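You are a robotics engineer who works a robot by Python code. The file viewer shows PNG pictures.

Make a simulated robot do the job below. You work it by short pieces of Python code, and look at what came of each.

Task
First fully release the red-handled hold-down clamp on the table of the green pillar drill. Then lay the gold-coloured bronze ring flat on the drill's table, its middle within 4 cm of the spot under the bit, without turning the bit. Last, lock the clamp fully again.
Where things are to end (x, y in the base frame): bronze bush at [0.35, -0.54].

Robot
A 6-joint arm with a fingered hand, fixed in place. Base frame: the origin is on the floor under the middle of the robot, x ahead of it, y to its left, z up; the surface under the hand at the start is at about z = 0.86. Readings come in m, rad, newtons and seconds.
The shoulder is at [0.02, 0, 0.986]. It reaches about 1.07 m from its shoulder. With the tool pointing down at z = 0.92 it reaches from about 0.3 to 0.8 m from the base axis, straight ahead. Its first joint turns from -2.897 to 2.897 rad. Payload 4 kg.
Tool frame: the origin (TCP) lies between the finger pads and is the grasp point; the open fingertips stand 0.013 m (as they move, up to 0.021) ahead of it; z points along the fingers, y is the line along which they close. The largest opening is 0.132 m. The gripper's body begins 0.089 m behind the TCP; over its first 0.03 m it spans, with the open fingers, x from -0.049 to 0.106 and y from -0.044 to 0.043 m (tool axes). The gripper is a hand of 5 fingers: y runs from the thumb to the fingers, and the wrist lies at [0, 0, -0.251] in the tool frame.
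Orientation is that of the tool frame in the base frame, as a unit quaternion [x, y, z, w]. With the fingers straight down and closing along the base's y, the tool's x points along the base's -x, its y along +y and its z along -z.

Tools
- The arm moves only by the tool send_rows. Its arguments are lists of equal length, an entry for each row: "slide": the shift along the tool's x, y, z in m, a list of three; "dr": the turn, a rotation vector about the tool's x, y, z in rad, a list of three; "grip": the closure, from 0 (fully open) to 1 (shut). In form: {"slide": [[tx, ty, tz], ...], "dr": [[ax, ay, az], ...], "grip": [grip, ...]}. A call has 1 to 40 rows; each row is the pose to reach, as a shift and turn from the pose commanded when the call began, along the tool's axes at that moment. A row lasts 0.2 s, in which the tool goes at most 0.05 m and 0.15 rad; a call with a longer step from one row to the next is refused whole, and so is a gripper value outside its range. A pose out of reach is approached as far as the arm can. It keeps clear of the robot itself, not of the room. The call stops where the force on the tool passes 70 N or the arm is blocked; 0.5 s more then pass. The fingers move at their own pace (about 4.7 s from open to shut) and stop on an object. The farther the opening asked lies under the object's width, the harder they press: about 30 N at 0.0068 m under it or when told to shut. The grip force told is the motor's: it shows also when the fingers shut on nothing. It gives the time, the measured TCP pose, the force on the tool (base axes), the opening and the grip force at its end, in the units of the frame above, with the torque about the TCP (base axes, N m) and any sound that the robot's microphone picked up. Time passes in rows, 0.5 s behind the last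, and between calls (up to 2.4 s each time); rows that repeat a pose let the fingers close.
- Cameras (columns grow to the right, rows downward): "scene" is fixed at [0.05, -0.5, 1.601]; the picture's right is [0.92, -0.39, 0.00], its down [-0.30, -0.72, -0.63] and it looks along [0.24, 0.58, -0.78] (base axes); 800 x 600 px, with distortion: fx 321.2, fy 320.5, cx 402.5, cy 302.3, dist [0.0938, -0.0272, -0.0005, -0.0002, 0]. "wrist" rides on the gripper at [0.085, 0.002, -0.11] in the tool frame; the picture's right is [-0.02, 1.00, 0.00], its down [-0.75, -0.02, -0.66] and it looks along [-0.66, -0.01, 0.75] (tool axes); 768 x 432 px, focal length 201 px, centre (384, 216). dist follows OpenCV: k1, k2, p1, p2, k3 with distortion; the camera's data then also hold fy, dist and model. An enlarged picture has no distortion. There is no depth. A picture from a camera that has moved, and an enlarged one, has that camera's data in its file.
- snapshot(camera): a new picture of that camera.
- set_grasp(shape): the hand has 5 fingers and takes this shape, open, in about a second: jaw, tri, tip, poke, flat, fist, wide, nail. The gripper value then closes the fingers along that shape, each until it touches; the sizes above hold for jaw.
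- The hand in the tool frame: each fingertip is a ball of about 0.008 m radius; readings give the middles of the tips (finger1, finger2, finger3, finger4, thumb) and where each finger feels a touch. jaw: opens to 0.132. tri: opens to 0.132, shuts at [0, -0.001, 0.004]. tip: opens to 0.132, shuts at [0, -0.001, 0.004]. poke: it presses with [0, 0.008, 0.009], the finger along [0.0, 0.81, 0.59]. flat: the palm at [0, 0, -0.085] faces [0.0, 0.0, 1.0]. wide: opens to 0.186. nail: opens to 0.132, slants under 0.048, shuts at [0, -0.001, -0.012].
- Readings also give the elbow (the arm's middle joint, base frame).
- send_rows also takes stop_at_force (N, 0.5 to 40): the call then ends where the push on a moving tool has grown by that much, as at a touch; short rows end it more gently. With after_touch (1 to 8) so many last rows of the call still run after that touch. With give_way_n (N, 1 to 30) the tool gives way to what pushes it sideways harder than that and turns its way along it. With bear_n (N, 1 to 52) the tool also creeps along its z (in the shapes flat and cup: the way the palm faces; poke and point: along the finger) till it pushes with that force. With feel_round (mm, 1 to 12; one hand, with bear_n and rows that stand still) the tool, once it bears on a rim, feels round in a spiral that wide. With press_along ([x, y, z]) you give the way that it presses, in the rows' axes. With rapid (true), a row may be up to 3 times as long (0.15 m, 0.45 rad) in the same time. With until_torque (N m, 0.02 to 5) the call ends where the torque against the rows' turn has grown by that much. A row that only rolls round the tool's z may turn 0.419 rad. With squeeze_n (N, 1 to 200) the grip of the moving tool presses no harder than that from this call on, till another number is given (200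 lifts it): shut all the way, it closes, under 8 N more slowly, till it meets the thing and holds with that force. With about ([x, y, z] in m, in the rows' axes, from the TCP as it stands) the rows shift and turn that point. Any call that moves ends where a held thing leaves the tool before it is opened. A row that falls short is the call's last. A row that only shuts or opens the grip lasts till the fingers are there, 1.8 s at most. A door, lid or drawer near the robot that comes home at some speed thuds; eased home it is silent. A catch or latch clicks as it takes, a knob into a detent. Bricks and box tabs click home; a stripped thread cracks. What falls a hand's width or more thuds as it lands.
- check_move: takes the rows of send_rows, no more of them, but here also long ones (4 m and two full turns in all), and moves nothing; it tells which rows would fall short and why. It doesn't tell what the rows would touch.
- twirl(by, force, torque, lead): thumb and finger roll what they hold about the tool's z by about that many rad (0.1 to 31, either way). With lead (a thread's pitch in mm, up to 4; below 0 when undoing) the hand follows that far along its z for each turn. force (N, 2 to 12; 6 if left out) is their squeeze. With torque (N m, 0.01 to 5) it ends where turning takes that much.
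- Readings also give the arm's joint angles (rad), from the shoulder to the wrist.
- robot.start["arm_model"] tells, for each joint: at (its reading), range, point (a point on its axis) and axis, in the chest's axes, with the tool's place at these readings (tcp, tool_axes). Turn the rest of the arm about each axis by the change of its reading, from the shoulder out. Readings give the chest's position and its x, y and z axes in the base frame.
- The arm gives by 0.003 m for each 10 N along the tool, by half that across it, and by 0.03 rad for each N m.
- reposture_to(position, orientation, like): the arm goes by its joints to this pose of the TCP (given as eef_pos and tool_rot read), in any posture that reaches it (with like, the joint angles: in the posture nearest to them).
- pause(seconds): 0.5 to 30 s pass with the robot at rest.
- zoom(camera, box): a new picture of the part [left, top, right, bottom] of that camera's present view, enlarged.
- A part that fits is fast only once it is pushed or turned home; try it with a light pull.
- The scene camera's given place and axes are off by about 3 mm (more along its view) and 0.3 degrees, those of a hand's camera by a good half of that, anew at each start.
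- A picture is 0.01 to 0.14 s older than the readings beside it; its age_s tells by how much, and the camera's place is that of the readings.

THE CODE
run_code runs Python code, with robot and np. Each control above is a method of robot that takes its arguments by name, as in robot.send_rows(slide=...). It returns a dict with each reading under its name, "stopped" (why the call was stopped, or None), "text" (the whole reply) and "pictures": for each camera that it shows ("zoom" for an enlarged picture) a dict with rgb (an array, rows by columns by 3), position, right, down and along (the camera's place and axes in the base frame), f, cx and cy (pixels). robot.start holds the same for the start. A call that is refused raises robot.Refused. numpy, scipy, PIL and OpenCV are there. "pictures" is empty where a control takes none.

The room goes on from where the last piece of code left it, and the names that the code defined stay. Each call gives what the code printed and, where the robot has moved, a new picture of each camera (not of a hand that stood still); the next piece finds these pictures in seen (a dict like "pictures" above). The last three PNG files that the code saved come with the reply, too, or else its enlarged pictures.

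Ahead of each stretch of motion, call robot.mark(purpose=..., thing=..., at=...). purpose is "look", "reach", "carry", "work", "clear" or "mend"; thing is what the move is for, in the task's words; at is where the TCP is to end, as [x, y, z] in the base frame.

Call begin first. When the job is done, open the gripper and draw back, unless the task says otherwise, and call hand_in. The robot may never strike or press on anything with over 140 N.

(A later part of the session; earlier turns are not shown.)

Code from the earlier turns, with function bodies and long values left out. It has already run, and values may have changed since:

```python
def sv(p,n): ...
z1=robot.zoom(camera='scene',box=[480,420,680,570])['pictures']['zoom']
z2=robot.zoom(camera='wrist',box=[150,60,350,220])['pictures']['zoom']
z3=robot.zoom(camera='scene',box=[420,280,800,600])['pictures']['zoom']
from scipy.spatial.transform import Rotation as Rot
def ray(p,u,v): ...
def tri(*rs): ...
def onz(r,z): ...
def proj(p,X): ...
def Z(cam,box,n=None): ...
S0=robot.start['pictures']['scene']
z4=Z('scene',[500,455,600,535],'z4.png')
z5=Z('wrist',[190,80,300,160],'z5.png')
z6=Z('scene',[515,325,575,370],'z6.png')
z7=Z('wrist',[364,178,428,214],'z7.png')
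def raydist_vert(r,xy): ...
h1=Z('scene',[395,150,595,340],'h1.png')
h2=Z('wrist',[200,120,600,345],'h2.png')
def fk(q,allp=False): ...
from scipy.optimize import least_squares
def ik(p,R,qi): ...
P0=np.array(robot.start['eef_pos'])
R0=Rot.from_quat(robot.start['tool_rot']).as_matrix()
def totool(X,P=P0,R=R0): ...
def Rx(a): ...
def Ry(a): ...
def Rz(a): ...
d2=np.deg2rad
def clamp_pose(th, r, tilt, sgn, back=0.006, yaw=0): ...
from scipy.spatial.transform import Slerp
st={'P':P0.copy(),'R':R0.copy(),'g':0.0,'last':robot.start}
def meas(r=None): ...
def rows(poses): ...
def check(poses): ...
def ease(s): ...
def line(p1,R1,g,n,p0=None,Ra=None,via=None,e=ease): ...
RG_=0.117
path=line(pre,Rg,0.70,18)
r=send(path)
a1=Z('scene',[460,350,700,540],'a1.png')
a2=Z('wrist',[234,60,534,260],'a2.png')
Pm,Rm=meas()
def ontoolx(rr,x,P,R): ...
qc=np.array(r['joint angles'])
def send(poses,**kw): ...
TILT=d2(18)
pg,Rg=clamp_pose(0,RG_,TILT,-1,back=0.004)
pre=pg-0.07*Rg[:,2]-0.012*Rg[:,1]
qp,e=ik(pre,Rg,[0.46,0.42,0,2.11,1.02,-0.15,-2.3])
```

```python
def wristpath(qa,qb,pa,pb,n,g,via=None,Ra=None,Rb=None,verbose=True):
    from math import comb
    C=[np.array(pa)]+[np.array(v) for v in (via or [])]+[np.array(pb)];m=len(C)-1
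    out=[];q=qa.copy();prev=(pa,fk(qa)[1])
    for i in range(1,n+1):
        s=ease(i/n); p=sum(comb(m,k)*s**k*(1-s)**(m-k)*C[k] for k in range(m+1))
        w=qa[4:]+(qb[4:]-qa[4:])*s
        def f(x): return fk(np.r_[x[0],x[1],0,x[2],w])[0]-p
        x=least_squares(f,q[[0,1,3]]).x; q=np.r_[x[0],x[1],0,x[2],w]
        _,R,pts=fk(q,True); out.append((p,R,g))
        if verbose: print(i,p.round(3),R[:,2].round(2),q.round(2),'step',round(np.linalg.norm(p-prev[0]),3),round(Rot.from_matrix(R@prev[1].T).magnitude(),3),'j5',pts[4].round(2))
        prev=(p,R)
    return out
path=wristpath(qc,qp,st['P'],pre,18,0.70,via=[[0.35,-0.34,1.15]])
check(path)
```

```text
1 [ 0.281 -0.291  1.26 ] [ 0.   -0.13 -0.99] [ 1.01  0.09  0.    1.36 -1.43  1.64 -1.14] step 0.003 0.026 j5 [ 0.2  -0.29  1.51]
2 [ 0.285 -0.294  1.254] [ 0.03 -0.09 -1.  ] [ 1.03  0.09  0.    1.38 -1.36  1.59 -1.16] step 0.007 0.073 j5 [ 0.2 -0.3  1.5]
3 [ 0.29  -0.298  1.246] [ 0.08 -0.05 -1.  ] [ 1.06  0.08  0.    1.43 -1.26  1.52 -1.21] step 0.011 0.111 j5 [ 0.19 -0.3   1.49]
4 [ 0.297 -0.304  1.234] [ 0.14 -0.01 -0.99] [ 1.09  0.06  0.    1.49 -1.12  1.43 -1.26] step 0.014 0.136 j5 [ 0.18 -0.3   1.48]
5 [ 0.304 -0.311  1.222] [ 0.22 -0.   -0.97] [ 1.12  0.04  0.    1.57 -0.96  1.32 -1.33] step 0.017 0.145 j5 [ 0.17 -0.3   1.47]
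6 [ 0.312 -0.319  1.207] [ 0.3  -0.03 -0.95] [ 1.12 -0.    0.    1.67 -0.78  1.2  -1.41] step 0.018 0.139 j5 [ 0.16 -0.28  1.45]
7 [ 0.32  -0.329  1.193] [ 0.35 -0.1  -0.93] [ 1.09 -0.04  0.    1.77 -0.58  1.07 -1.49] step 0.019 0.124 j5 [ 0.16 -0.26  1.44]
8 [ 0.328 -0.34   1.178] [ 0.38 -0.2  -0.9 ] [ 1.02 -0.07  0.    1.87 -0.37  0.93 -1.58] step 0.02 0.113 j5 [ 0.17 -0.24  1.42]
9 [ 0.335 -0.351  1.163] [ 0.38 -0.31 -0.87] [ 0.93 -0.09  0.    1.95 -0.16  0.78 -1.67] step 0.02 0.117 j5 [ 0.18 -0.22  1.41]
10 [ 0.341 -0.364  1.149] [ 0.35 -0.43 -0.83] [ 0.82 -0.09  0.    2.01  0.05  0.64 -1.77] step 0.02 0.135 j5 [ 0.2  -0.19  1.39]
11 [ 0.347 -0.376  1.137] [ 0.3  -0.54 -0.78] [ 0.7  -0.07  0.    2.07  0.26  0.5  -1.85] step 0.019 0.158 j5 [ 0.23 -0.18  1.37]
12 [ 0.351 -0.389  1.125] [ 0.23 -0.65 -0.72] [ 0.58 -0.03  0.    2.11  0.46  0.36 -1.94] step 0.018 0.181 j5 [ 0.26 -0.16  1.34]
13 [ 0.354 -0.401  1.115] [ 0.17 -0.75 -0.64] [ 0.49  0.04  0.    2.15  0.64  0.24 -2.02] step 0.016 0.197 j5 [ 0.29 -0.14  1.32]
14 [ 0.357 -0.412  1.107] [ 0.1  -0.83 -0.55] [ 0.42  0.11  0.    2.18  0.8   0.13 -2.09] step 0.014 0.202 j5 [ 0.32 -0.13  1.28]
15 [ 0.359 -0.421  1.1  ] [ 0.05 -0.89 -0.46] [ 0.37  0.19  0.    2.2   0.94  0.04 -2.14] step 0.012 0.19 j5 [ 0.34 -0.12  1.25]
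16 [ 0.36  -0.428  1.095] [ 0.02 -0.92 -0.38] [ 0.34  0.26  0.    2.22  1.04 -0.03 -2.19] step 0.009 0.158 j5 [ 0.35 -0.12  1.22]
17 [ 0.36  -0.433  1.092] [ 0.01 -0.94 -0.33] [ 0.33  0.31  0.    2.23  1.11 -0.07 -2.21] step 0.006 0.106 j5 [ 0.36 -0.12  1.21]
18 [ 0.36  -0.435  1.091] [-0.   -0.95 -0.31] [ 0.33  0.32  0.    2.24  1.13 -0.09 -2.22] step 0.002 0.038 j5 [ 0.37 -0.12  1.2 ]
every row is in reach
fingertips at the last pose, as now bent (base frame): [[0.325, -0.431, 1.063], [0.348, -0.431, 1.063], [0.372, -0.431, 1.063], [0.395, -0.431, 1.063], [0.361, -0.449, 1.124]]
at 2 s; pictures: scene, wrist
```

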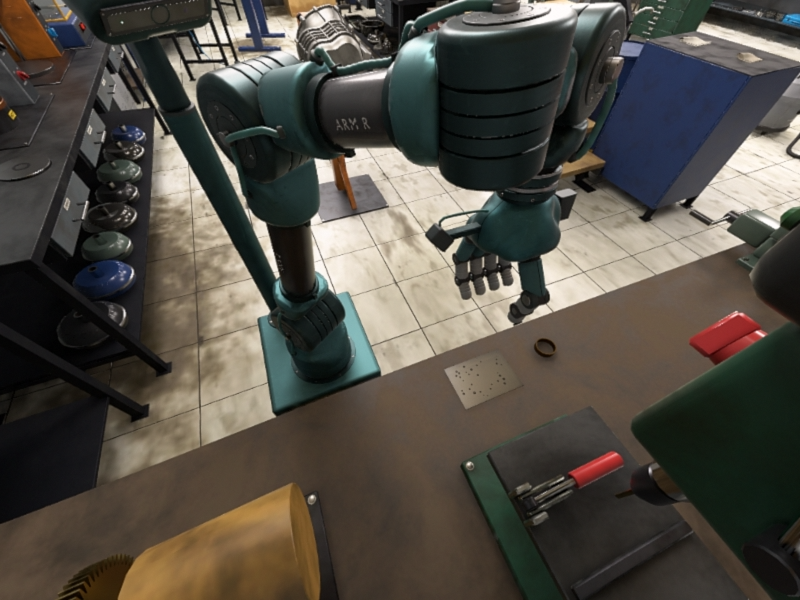

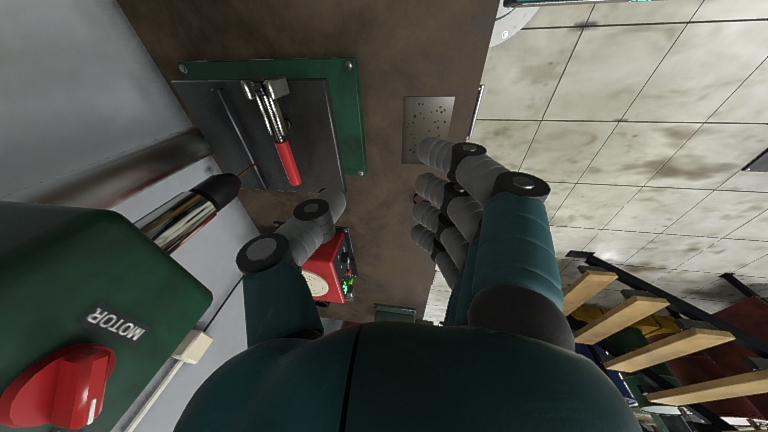

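```python
from math import comb
def wristpath(qa,qb,pa,pb,n,g,via=None,lead=(0,0,0)):
    C=[np.array(pa)]+[np.array(v) for v in (via or [])]+[np.array(pb)];m=len(C)-1
    out=[];q=qa.copy()
    for i in range(1,n+1):
        s=ease(i/n); p=sum(comb(m,k)*s**k*(1-s)**(m-k)*C[k] for k in range(m+1))
        w=qa[4:]+(qb[4:]-qa[4:])*(s+np.array(lead)*s*(1-s))
        def f(x): return fk(np.r_[x[0],x[1],0,x[2],w])[0]-p
        x=least_squares(f,q[[0,1,3]]).x; q=np.r_[x[0],x[1],0,x[2],w]
        out.append((p,fk(q)[1],g))
    return out
def steps(path):
    pp=[(st['P'],st['R'],0)]+path
    return np.array([[np.linalg.norm(b[0]-a[0]),Rot.from_matrix(b[1]@a[1].T).magnitude()] for a,b in zip(pp,pp[1:])])
pre=pg-0.04*Rg[:,2]-0.005*Rg[:,1]
qp,e=ik(pre,Rg,qp)
best=None
for l5 in (-0.4,0,0.4):
  for l6 in (0,0.4,0.8):
    for l7 in (-0.4,0.3,1.0):
        pth=wristpath(qc,qp,st['P'],pre,20,0.70,via=[[0.35,-0.35,1.13]],lead=(l5,l6,l7)); s_=steps(pth)
        if best is None or s_[:,1].sum()<best[0]: best=(s_[:,1].sum(),s_.max(0),(l5,l6,l7))
print(best)
n=int(np.ceil(20*best[1][1]/0.14))
path=wristpath(qc,qp,st['P'],pre,max(n,16),0.70,via=[[0.35,-0.35,1.13]],lead=best[2]); print(len(path),steps(path).max(0))
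r=send(path)
print(pre,Rot.from_matrix(Rg).as_quat())
a1=Z('scene',[460,350,700,540],'a1.png'); a2=Z('wrist',[234,60,534,260],'a2.png')
```

```text
(np.float64(2.0216469319347192), array([0.02017513, 0.15632165]), (0, 0, 1.0))
23 [0.01754248 0.13622279]
time_s: 7.3
eef_pos: [0.3601, -0.4606, 1.0742]
tool_rot: [-0.003, 0.809, -0.587, 0.003]
wrist_force: [0.3, 0.7, -0.1]
torque: [0.04, 0.0, -0.03]
finger_gap: 0.0395
finger_force: 0.0
shape: jaw
fingertips: [[0.0351, 0.0279, 0.005], [0.011, 0.0285, 0.0046], [-0.0115, 0.0279, 0.005], [-0.0353, 0.0281, 0.0048], [0.0001, -0.0303, 0.0031]]
joint angles: [0.394, 0.363, 0.0, 2.224, 1.087, -0.154, -2.227]
elbow: [0.2046, -0.0744, 1.3968]
joints allow a turn about the tool's z of: [5.236, -0.698] | stopped: None
[ 0.3605     -0.4612986   1.07485203] [ 0.          0.80901699 -0.58778525  0.        ]
at 7 s; pictures: scene, wrist, a1.png, a2.png
```

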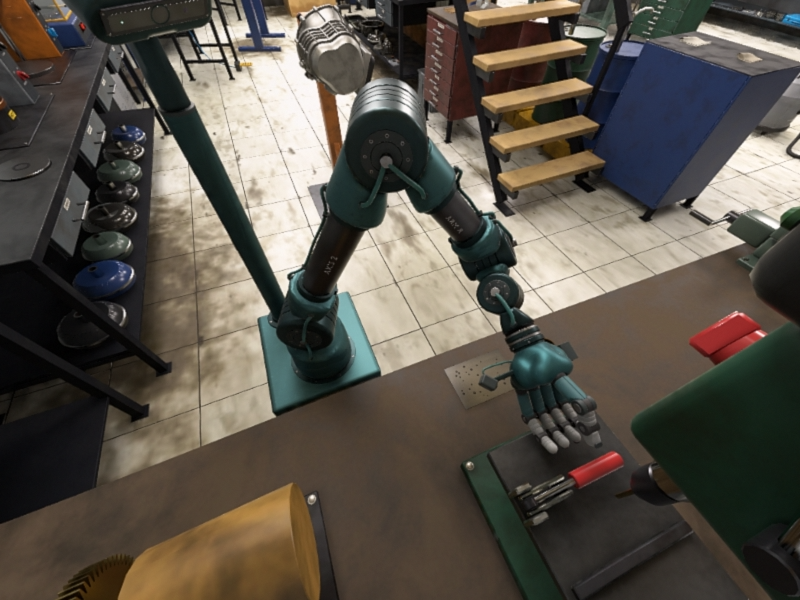

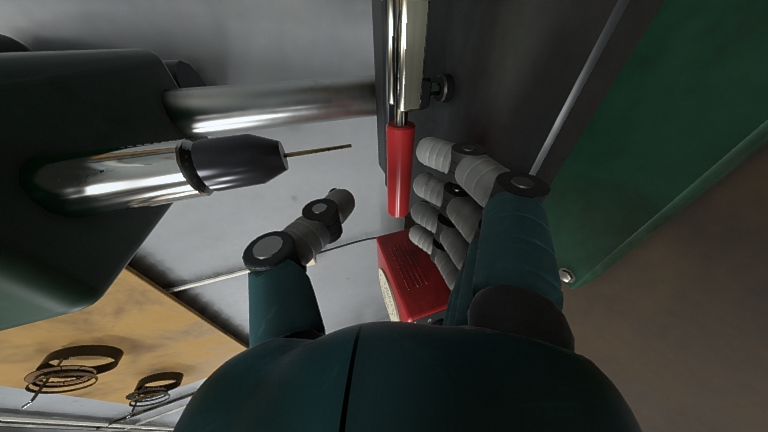

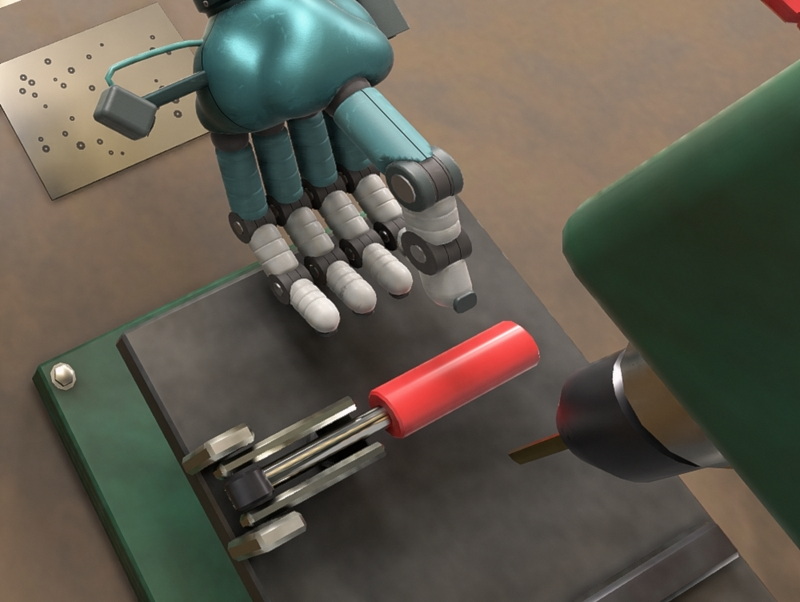

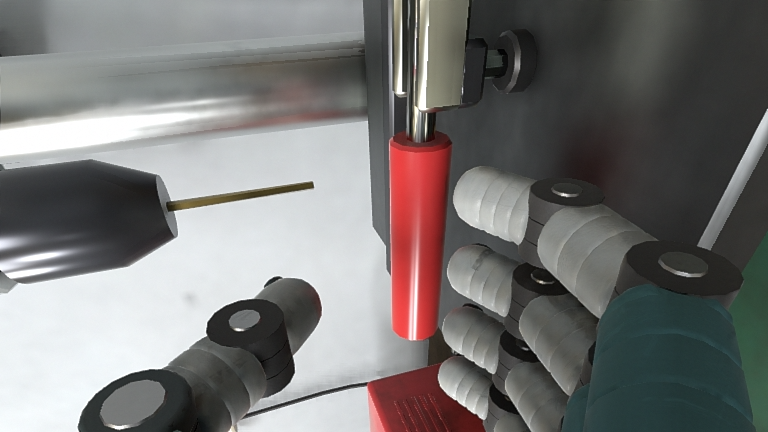

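```python
W=seen['wrist'];Wpre=W
print('start',tri(ray(z4,578,198),ray(a2,421,141)),'end',tri(ray(z1,556,158),ray(a2,415,331)),'bit',tri(ray(z1,545,306),ray(a2,313,185)))
print('chuck b',tri(ray(z1,622,278),ray(a2,167,206)))
def ony(r_,y):
    o,d=r_;return (o+d*(y-o[1])/d[1]).round(4)
print('rod',ony(ray(a2,421,141),-0.5016),ony(ray(a2,415,331),-0.5016),'pad',ony(ray(a2,526,62),-0.5016),ony(ray(a2,510,62),-0.5016))
print('edge',ony(ray(W,622,10),-0.419),ony(ray(W,540,160),-0.419))
print('bolt',tri(ray(z2,612,312),ray(W,567,276)))
Pm,Rm=meas()
for t in r['fingertips']: print(proj(a1,Pm+Rm@np.array(t)).round(0),proj(a2,Pm+Rm@np.array(t)).round(0))
bit0=Z('wrist',[240,110,368,182],'bit0.png')
```

```text
start (array([ 0.3242, -0.502 ,  1.0479]), [0.0002, 0.0002]) end (array([ 0.4089, -0.5012,  1.0477]), [0.0012, 0.0012]) bit (array([ 0.3474, -0.536 ,  1.082 ]), [0.0006, 0.0006])
chuck b (array([ 0.3448, -0.5345,  1.1383]), [0.0027, 0.0027])
rod [ 0.3242 -0.5016  1.0482] [ 0.4107 -0.5016  1.0478] pad [ 0.3035 -0.5016  1.0118] [ 0.303  -0.5016  1.0178]
edge [ 0.2702 -0.419   1.0086] [ 0.3205 -0.419   1.0097]
bolt (array([ 0.4742, -0.4127,  0.8845]), [0.0019, 0.0019])
[324. 322.] [488. 193.]
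[362. 302.] [480. 269.]
[399. 284.] [470. 325.]
[435. 265.] [464. 374.]
[453. 291.] [295. 303.]
at 7 s; pictures: bit0.png
```

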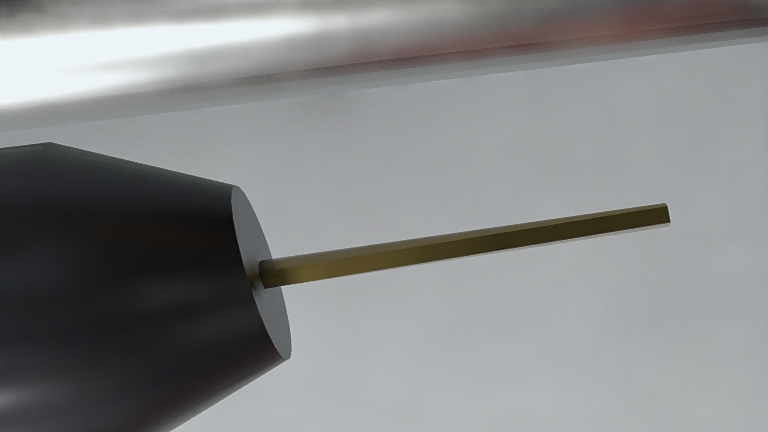

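```python
b1=Z('scene',[525,405,625,480],'b1.png'); b2=Z('wrist',[340,100,500,190],'b2.png'); b3=Z('wrist',[340,170,500,260],'b3.png')
for t in r['fingertips']: 
    X=Pm+Rm@np.array(t); print(proj(b1,X).round(0),0.008*b1['f']/((X-b1['position'])@b1['along']),proj(b2,X).round(0),proj(b3,X).round(0))
for t in robot.start['fingertips']: 
    X=P0+R0@np.array(t); print(proj(h1,X).round(0),proj(h2,X).round(0))
print(tri(ray(z5,415,378),ray(a2,421,141)),tri(ray(z2,325,301),ray(a2,313,185)))
```

```text
[231. 367.] 40.20540931699574 [443. 237.] [443. -99.]
[325. 315.] 39.70573930218825 [424. 406.] [424.  70.]
[417. 271.] 39.3459419614158 [402. 530.] [402. 194.]
[507. 223.] 38.90338149349452 [388. 638.] [388. 302.]
[553. 288.] 43.92580106066561 [ 12. 482.] [ 12. 146.]
[223. 319.] [590.  53.]
[266. 304.] [567. 117.]
[311. 291.] [546. 171.]
[354. 279.] [529. 212.]
[480. 537.] [148. 154.]
(array([ 0.3277, -0.5097,  1.0449]), [0.0007, 0.0007]) (array([ 0.3506, -0.5415,  1.0815]), [0.0004, 0.0004])
at 7 s; pictures: b1.png, b2.png, b3.png
```

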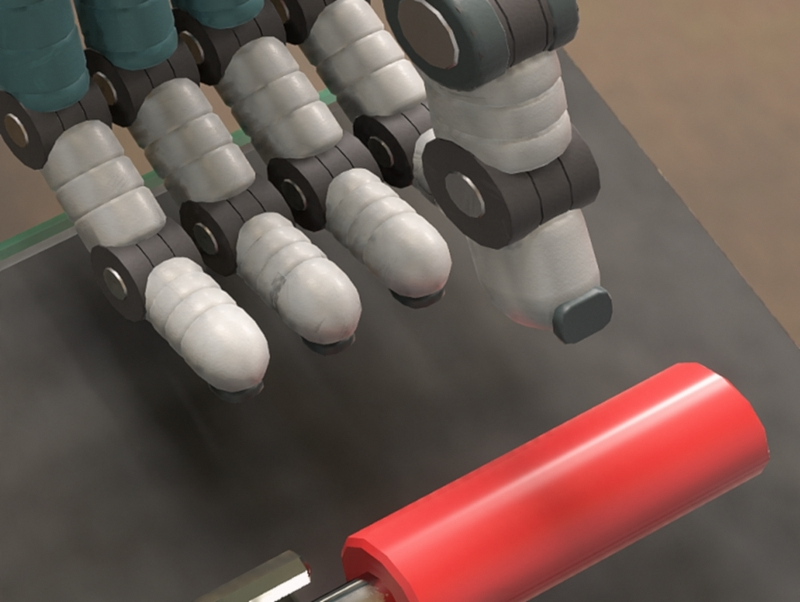

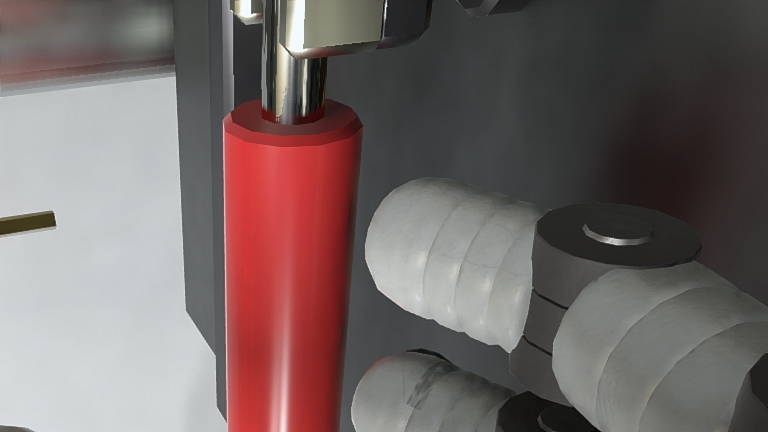

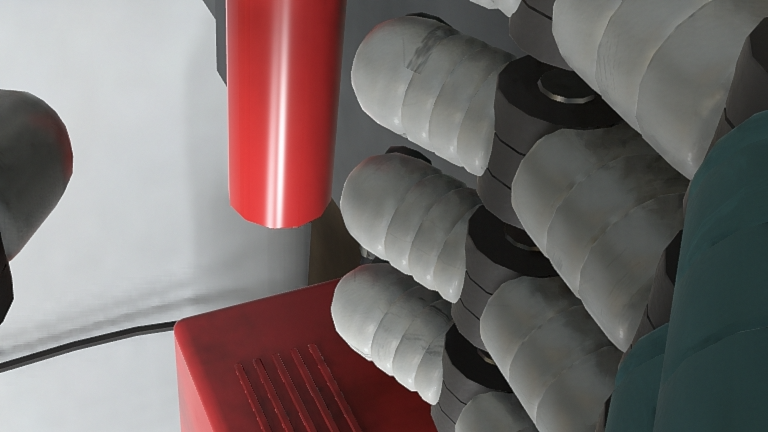

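```python
cal={'x':np.zeros(12)}
def cam(p,x=None):
    x=cal['x'] if x is None else x
    sc=np.allclose(p['position'],S0['position'])
    d=x[:6] if sc else x[6:]
    M=np.c_[p['right'],p['down'],p['along']]; M2=M@Rot.from_rotvec(d[3:]).as_matrix()
    o=dict(p);o['position']=p['position']+M@d[:3];o['right'],o['down'],o['along']=M2.T
    return o
obs={'start':[(z4,574,200),(z5,415,376),(b2,293,116)],
 'bit':[(z1,546,307),(z2,325,301),(bit0,668,213)],
 'arm+':[(z4,500,168),(z5,424,341),(b2,290,52)],
 'hub':[(z4,251,372),(z5,278,100)],
 'ring':[(z6,417,279),(z7,368,232)],
 'c1':[(z1,49,147),(z2,497,74)],'c2':[(z3,408,243),(z2,573,369)],
 'bolt':[(z3,178,359),(z2,552,34)],'bolt2':[(z2,612,312),(Wpre,567,276)],'plate':[(z3,172,252),(z2,704,108)]}
ft=[Pm+Rm@np.array(t) for t in r['fingertips']]
known=[(ft[0],b1,226,348),(ft[1],b1,319,301),(ft[2],b1,409,256),(ft[4],b1,545,278),(ft[0],b2,432,243),(ft[1],b3,406,70),(ft[2],b3,390,200),(ft[4],b3,10,152)]
def rr(p,u,v,x=None): return ray(cam(p,x),u,v)
def tri_raw(rs):
    A=np.zeros((3,3));b=np.zeros(3)
    for o,d in rs:
        M=np.eye(3)-np.outer(d,d);A+=M;b+=M@o
    return np.linalg.solve(A,b)
def res(x):
    o=list(x/np.array([.002,.002,.004,.0035,.0035,.0035,.0012,.0012,.002,.002,.002,.002]))
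    for k,v in obs.items():
        rs=[rr(*a,x) for a in v];X=tri_raw(rs)
        for a,d in rs: o+=list(np.cross(X-a,d)/0.001)
    for X,p,u,v in known:
        a,d=rr(p,u,v,x);o+=list(np.cross(X-a,d)/0.0012)
    return np.array(o)
s=least_squares(res,np.zeros(12),x_scale=0.002);cal['x']=s.x;print(s.x.round(4),s.cost)
for k,v in obs.items(): print(k,tri(*[rr(*a) for a in v]))
print('end',tri(rr(b1,722,420),rr(b3,280,208)))
print('edge',ony(rr(Wpre,622,10),-0.422),ony(rr(Wpre,540,160),-0.422),'pad',ony(rr(a2,526,62),-0.505))
```

```text
[-0.0008 -0.0004 -0.0063 -0.0012 -0.002  -0.0011  0.0011 -0.0008  0.0012
  0.0015 -0.      0.0017] 12.409044969425775
start (array([ 0.3245, -0.5052,  1.0459]), [0.001, 0.0014, 0.0004])
bit (array([ 0.349 , -0.5397,  1.0799]), [0.0009, 0.001, 0.0002])
arm+ (array([ 0.3121, -0.4946,  1.0506]), [0.0006, 0.0005, 0.0001])
hub (array([ 0.2446, -0.5048,  1.0505]), [0.0001, 0.0001])
ring (array([ 0.5579, -0.2389,  0.8778]), [0.0003, 0.0003])
c1 (array([ 0.241 , -0.4191,  1.0042]), [0.0017, 0.0017])
c2 (array([ 0.4577, -0.4211,  1.0085]), [0.0001, 0.0001])
bolt (array([ 0.23  , -0.4111,  0.896 ]), [0.0002, 0.0002])
bolt2 (array([ 0.4728, -0.4122,  0.8844]), [0.0005, 0.0005])
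plate (array([ 0.2881, -0.3029,  0.8672]), [0.0007, 0.0007])
end (array([ 0.4101, -0.5042,  1.0453]), [0.0017, 0.0017])
edge [ 0.2702 -0.422   1.0037] [ 0.3221 -0.422   1.005 ] pad [ 0.3039 -0.505   1.0085]
at 7 s; pictures: none, as the robot has not moved
```

```python
H=np.array([0.2452,-0.505,1.0462]);RG_=0.12
pg,Rg=clamp_pose(0,RG_,TILT,-1,back=0.0015)
p1=pg-0.0055*Rg[:,1]
robot.mark(purpose='reach',thing='red handle of the hold-down clamp',at=pg.tolist())
path=line(p1,Rg,0.70,9,via=[p1-0.03*Rg[:,2]-0.001*Rg[:,1]])
r=send(path,stop_at_force=6)
print(p1)
a1=Z('scene',[500,400,680,535],'a1.png'); a2=Z('wrist',[234,100,534,300],'a2.png')
```

```text
time_s: 10.3
eef_pos: [0.3663, -0.5015, 1.0554]
tool_rot: [-0.003, 0.81, -0.586, 0.003]
wrist_force: [-0.1, 0.8, 3.2]
torque: [0.08, 0.04, 0.01]
finger_gap: 0.0385
finger_force: 0.0
shape: jaw
fingertips: [[0.0358, 0.0265, 0.0052], [0.0117, 0.0283, 0.0064], [-0.0125, 0.0271, 0.0052], [-0.036, 0.0266, 0.0048], [0.0001, -0.0303, 0.0031]]
touch: [[0.0346, 0.0492, -0.0085], [0.0121, 0.0507, -0.0083], [-0.0102, 0.0501, -0.0079], [-0.035, 0.051, -0.0076], -]
joint angles: [0.483, 0.431, 0.0, 2.161, 1.033, -0.222, -2.26]
elbow: [0.2208, -0.1056, 1.3834]
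joints allow a turn about the tool's z of: [5.236, -0.698]
stopped in row 9: the force on the tool changed by as much as was asked; the commanded pose now lies on the row's line, as far along as the tool got | stopped: stopped in row 9: the force on the tool changed by as much as was asked; the commanded pose now lies on the row's line, as far along as the tool got
[ 0.3652     -0.50527301  1.05189434]
at 10 s; pictures: scene, wrist, a1.png, a2.png
```

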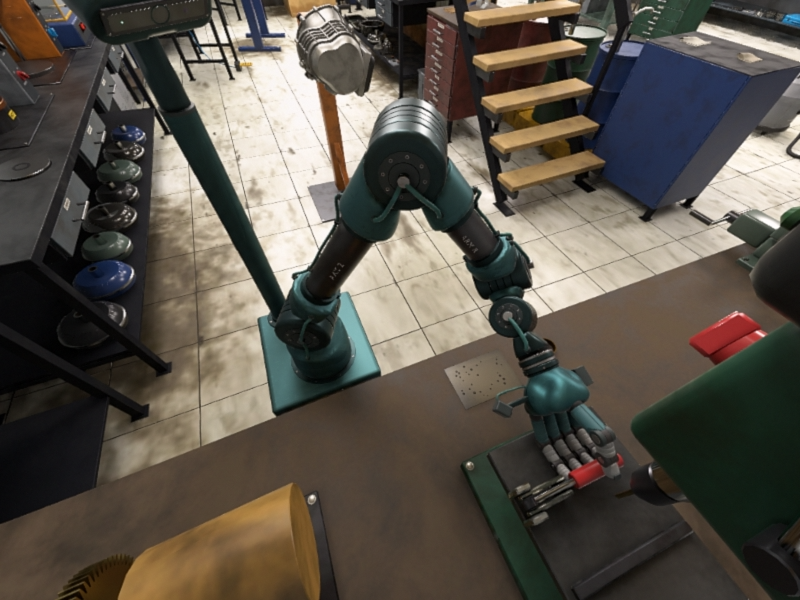

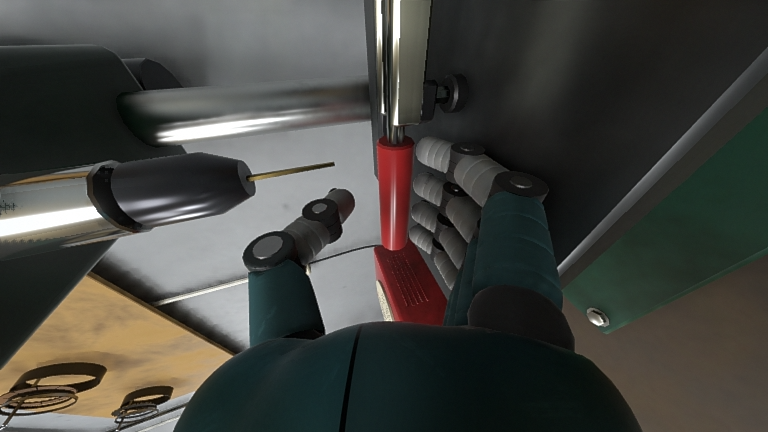

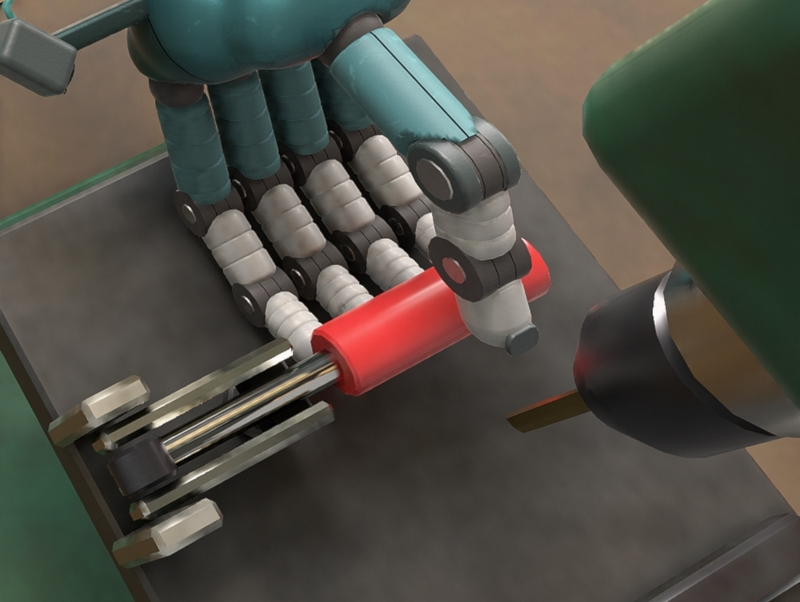

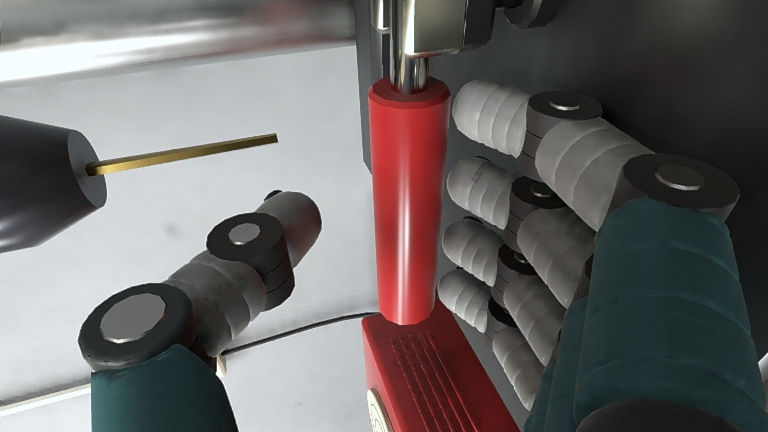

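```python
Pm,Rm=meas()
X=tri(rr(z4,574,200),rr(a2,409,91));print(X,totool(X[0],Pm,Rm))
X=tri(rr(b1,722,420),rr(a2,406,315));print(X,totool(X[0],Pm,Rm))
print([ (Pm+Rm@np.array(t)).round(4) for t in r['touch'] if t is not None and not isinstance(t,str)])
print(tri(rr(z1,546,307),rr(a2,276,138)))
```

```text
(array([ 0.3244, -0.5047,  1.0462]), [0.0009, 0.0009]) [0.0419 0.0078 0.0056]
(array([ 0.4102, -0.5032,  1.0462]), [0.0028, 0.0028]) [-0.0439  0.0081  0.0049]
[array([ 0.3316, -0.4783,  1.0113]), array([ 0.3541, -0.4779,  1.0098]), array([ 0.3764, -0.4782,  1.0103]), array([ 0.4012, -0.478 ,  1.0094])]
(array([ 0.3483, -0.5394,  1.0808]), [0.0008, 0.0008])
at 10 s; pictures: none, as the robot has not moved
```

```python
H=np.array([0.2452,-0.5047,1.0472]);RG_=0.1205
def cp(thd,off=0.0,back=0.002):
    tl=d2(np.interp(thd,[0,40,110],[20,15,11]))
    p,R=clamp_pose(d2(thd),RG_,tl,-1,back=back)
    return p+(off-0.0005)*R[:,1],R
p,R=cp(0)
path=line(p,R,1.0,6,e=lambda s:ease(s)**1.5)+[(p,R,1.0)]*2
r=send(path)
print(p)
a1=Z('scene',[500,400,680,535],'a1.png'); a2=Z('wrist',[234,100,534,300],'a2.png')
```

```text
time_s: 13.8
eef_pos: [0.3652, -0.5028, 1.0519]
tool_rot: [0.001, 0.815, -0.579, -0.002]
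wrist_force: [1.2, 1.7, 12.5]
mean force: [1.35, 2.69, 12.87]
torque: [-0.11, -0.01, 0.1]
finger_gap: 0.0196
finger_force: 29.9
shape: jaw
fingertips: [[0.0347, 0.0209, 0.0046], [0.0125, 0.0215, 0.0045], [-0.0124, 0.02, 0.0056], [-0.0353, 0.0209, 0.0045], [-0.0003, -0.0123, 0.0021]]
touch: [[0.0349, 0.0146, 0.0044], [0.0115, 0.0151, 0.004], [-0.0112, 0.0148, 0.0042], [-0.0351, 0.0161, 0.0043], [0.0001, -0.006, 0.0015]]
joint angles: [0.487, 0.433, 0.0, 2.147, 1.019, -0.195, -2.274]
elbow: [0.2184, -0.1059, 1.3792]
joints allow a turn about the tool's z of: [5.236, -0.698] | stopped: None
[ 0.3657     -0.50299162  1.04835389]
at 14 s; pictures: scene, wrist, a1.png, a2.png
```

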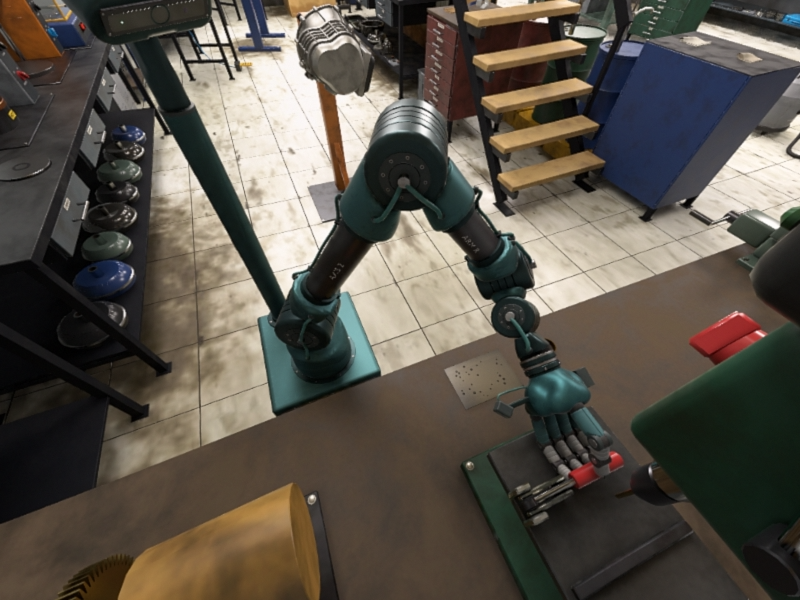

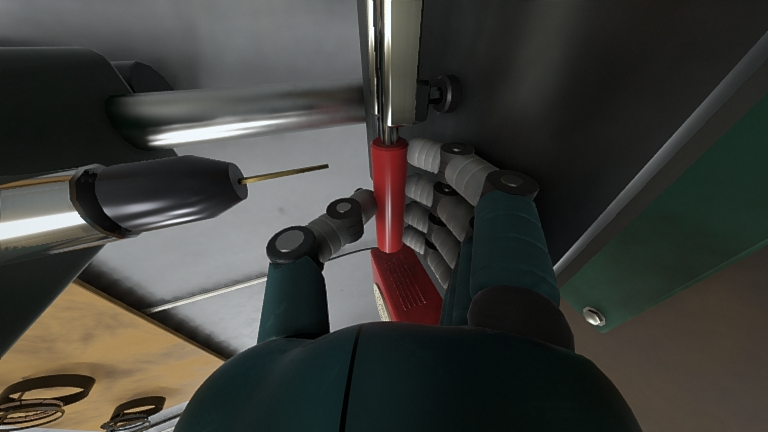

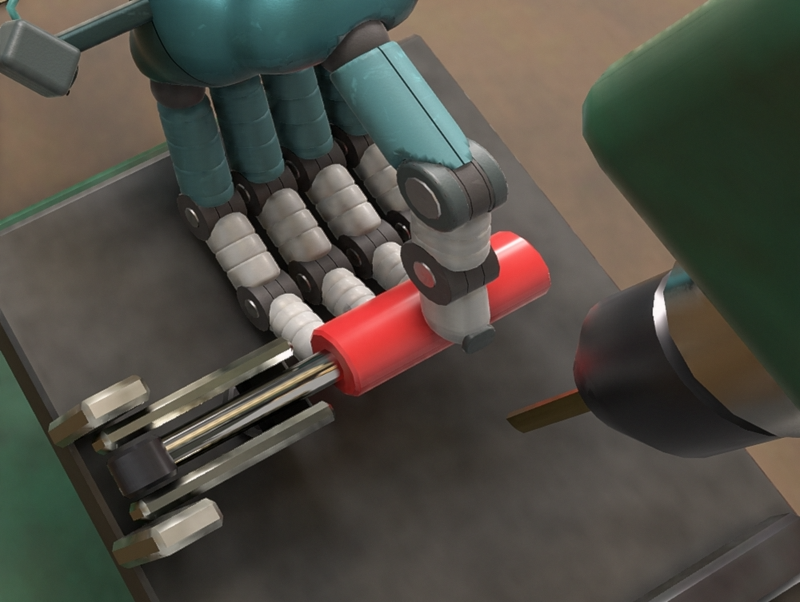

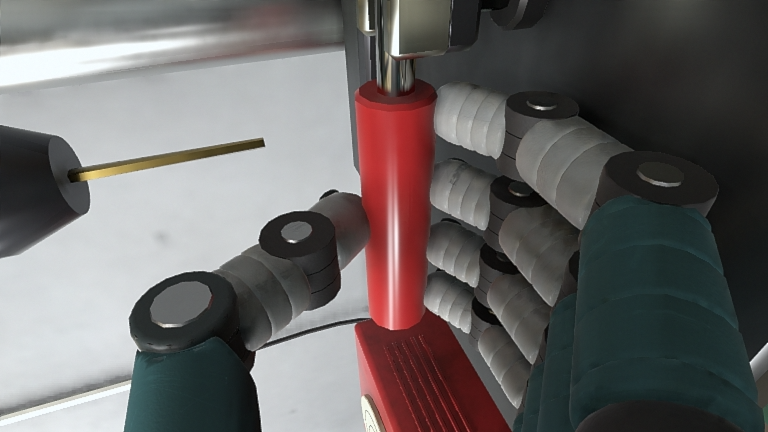

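```python
H=np.array([0.2452,-0.5043,1.0467])
def cpg(t): return cp(t,off=-0.0037,back=0.003)
def hang(r=None):
    r=r or st['last'];P,R=meas(r);f=np.array(r['fingertips']);c=(f[:4].mean(0)+f[4])/2;X=P+R@c-H
    a=np.arctan2(X[2],X[0]);F=np.array(r['wrist_force'])
    print('angle',round(np.rad2deg(a),1),'r',round(np.hypot(X[0],X[2]),4),'dy',round(X[1],4),'Ftan',round(F@[-np.sin(a),0,np.cos(a)],1),'Frad',round(F@[np.cos(a),0,np.sin(a)],1));return np.rad2deg(a)
robot.mark(purpose='work',thing='release the hold-down clamp',at=cpg(90)[0].tolist())
path=[(*cpg(t),1.0) for t in np.linspace(0,32,15)]
r=send(path,stop_at_force=40);hang()
a1=Z('scene',[480,380,700,545],'a1.png'); a2=Z('wrist',[184,20,584,300],'a2.png')
```

```text
time_s: 17.2
eef_pos: [0.3464, -0.5021, 1.1105]
tool_rot: [0.16, 0.77, -0.578, 0.218]
wrist_force: [4.2, 0.8, -2.1]
torque: [0.12, 0.18, 0.17]
finger_gap: 0.0182
finger_force: 30.3
shape: jaw
fingertips: [[0.0347, 0.0209, 0.0046], [0.0117, 0.0217, 0.0046], [-0.0122, 0.0237, 0.0045], [-0.035, 0.0234, 0.0046], [0.0001, -0.0111, 0.0021]]
touch: [[0.0343, 0.017, 0.004], [0.0109, 0.0158, 0.0047], [-0.0124, 0.0171, 0.0051], [-0.0349, 0.0185, 0.0043], [0.0003, -0.0052, 0.0021]]
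joint angles: [0.562, 0.274, 0.0, 2.251, 0.915, -0.394, -1.847]
elbow: [0.1562, -0.087, 1.4141]
joints allow a turn about the tool's z of: [4.712, -1.047] | stopped: None
angle 29.2 r 0.1198 dy 0.0006 Ftan -3.9 Frad 2.6
at 17 s; pictures: scene, wrist, a1.png, a2.png
```

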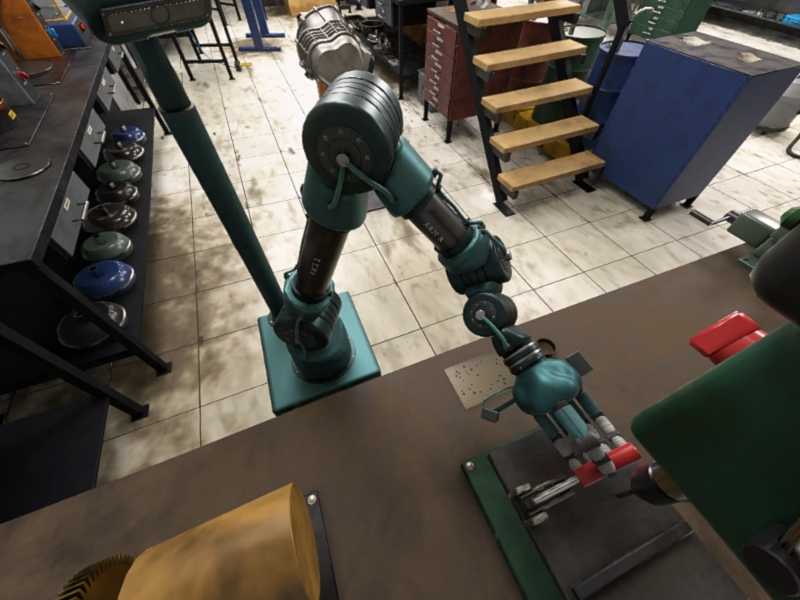

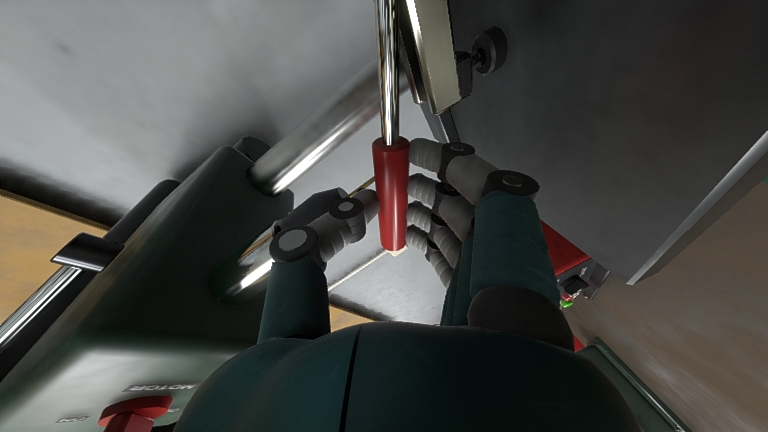

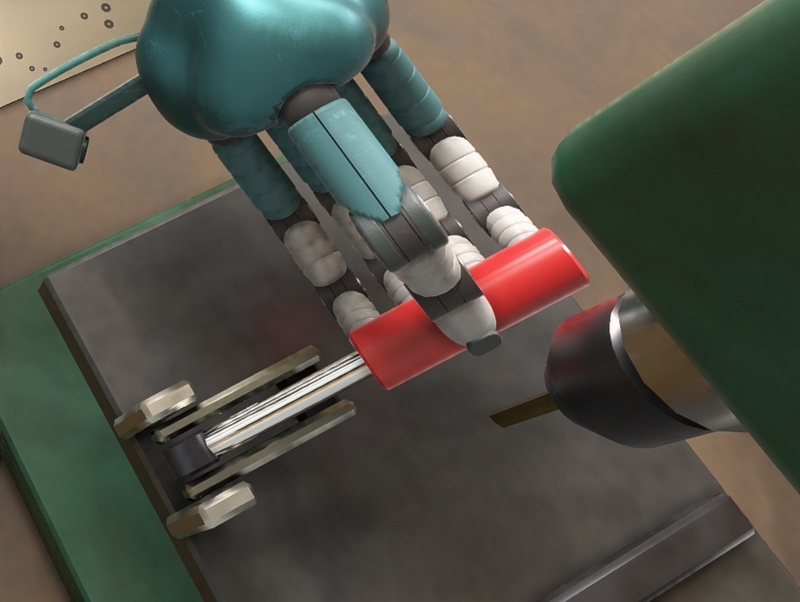

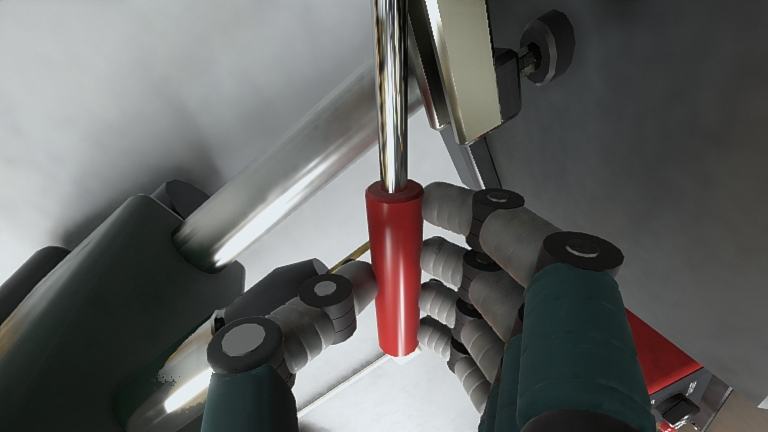

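```python
path=[(*cpg(t),1.0) for t in np.linspace(34,112,36)]
r=send(path,stop_at_force=10)
if r: hang()
a1=Z('scene',[440,360,700,555],'a1.png'); a2=Z('wrist',[184,0,584,280],'a2.png')
```

```text
NOT SENT: would fall short: row 33, 34, 35, 36 (row 33: joint 3 at its end (1 is at the shoulder); short by 0.005 m and 0.035 rad; no clear posture reaches the last pose from here; it does with the tool turned by [0.105, 0.0, -0.244] rad about the base axes)
fingertips at the last pose, as now bent (base frame): [[0.228, -0.501, 1.131], [0.22, -0.501, 1.152], [0.212, -0.501, 1.175], [0.204, -0.501, 1.196], [0.185, -0.505, 1.151]]
at 17 s; pictures: scene, wrist, a1.png, a2.png
```

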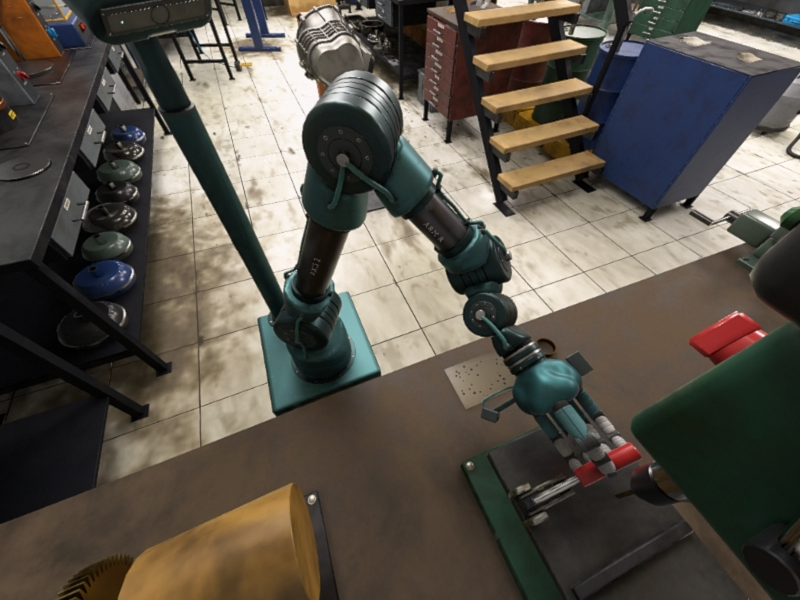

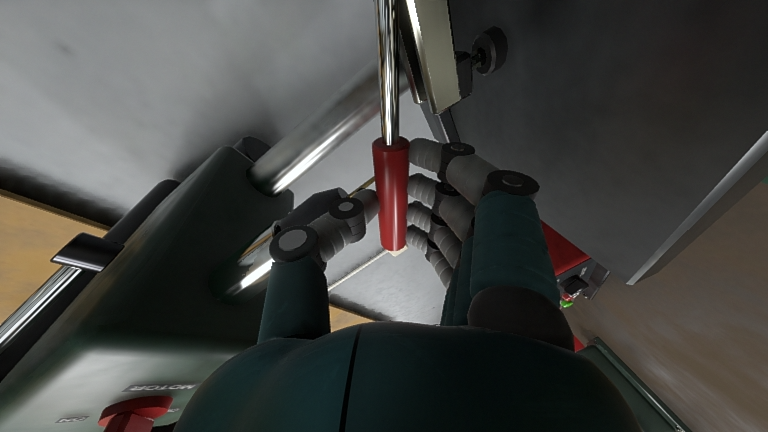

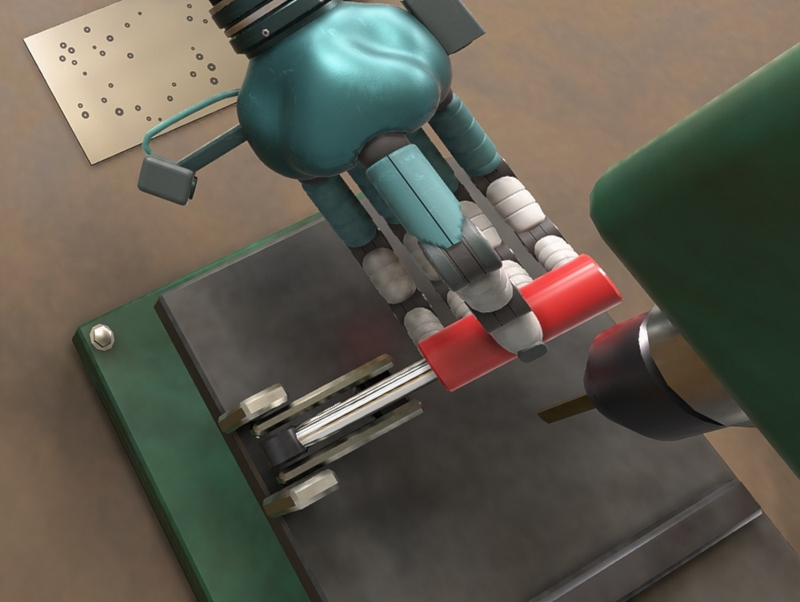

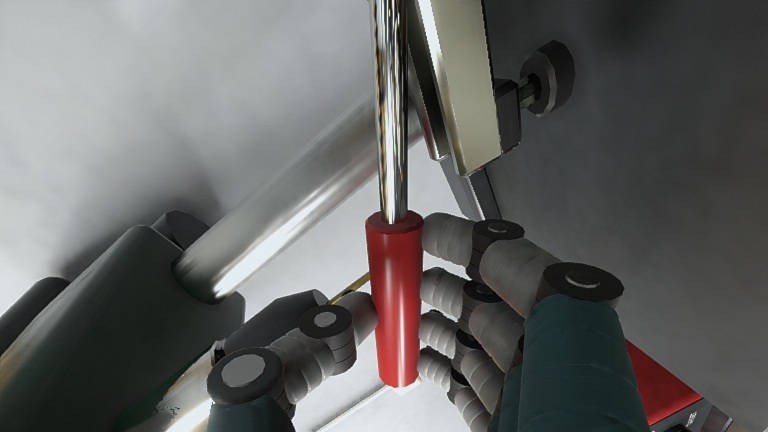

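```python
def cp(thd,off=0.0,back=0.002):
    tl=d2(np.interp(thd,[0,32,110],[20,16,2]))
    p,R=clamp_pose(d2(thd),RG_,tl,-1,back=back)
    return p+(off-0.0005)*R[:,1],R
q=np.array(st['last']['joint angles']);tmax=0
for t in range(40,116,2):
    q,e=ik(*cpg(t),q)
    if e<1e-4 and q[3]<2.535 and abs(q[4])<1.42: tmax=t
    else: break
print(tmax,q)
path=[(*cpg(t),1.0) for t in np.linspace(34,tmax,32)]
r=send(path,stop_at_force=10)
if r: hang()
a1=Z('scene',[440,360,700,555],'a1.png'); a2=Z('wrist',[184,0,584,280],'a2.png')
```

```text
110 [ 0.70952589  0.2423216   0.          2.53881658  1.27310815 -0.69036398
 -0.07933959]
time_s: 23.1
eef_pos: [0.2389, -0.4969, 1.1641]
tool_rot: [0.475, 0.521, -0.471, 0.53]
wrist_force: [-1.4, 2.1, -1.6]
torque: [-0.01, 0.01, 0.06]
finger_gap: 0.0175
finger_force: 29.4
shape: jaw
fingertips: [[0.0352, 0.0215, 0.0059], [0.0117, 0.0217, 0.0046], [-0.0122, 0.0237, 0.0045], [-0.035, 0.0234, 0.0046], [-0.0008, -0.0104, 0.0014]]
touch: [[0.0333, 0.0157, 0.0066], [0.0117, 0.0174, 0.006], [-0.0118, 0.0167, 0.0059], [-0.0346, 0.0173, 0.0053], [-0.0007, -0.004, 0.0036]]
joint angles: [0.653, 0.22, 0.0, 2.48, 1.194, -0.67, -0.562]
elbow: [0.1275, -0.0837, 1.4176]
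joints allow a turn about the tool's z of: [3.491, -2.443]
heard: click
stopped in row 26: the force on the tool changed by as much as was asked; the commanded pose now lies on the row's line, as far along as the tool got | stopped: stopped in row 26: the force on the tool changed by as much as was asked; the commanded pose now lies on the row's line, as far along as the tool got
angle 90.0 r 0.1179 dy 0.0049 Ftan 1.4 Frad -1.6
at 23 s; pictures: scene, wrist, a1.png, a2.png
```

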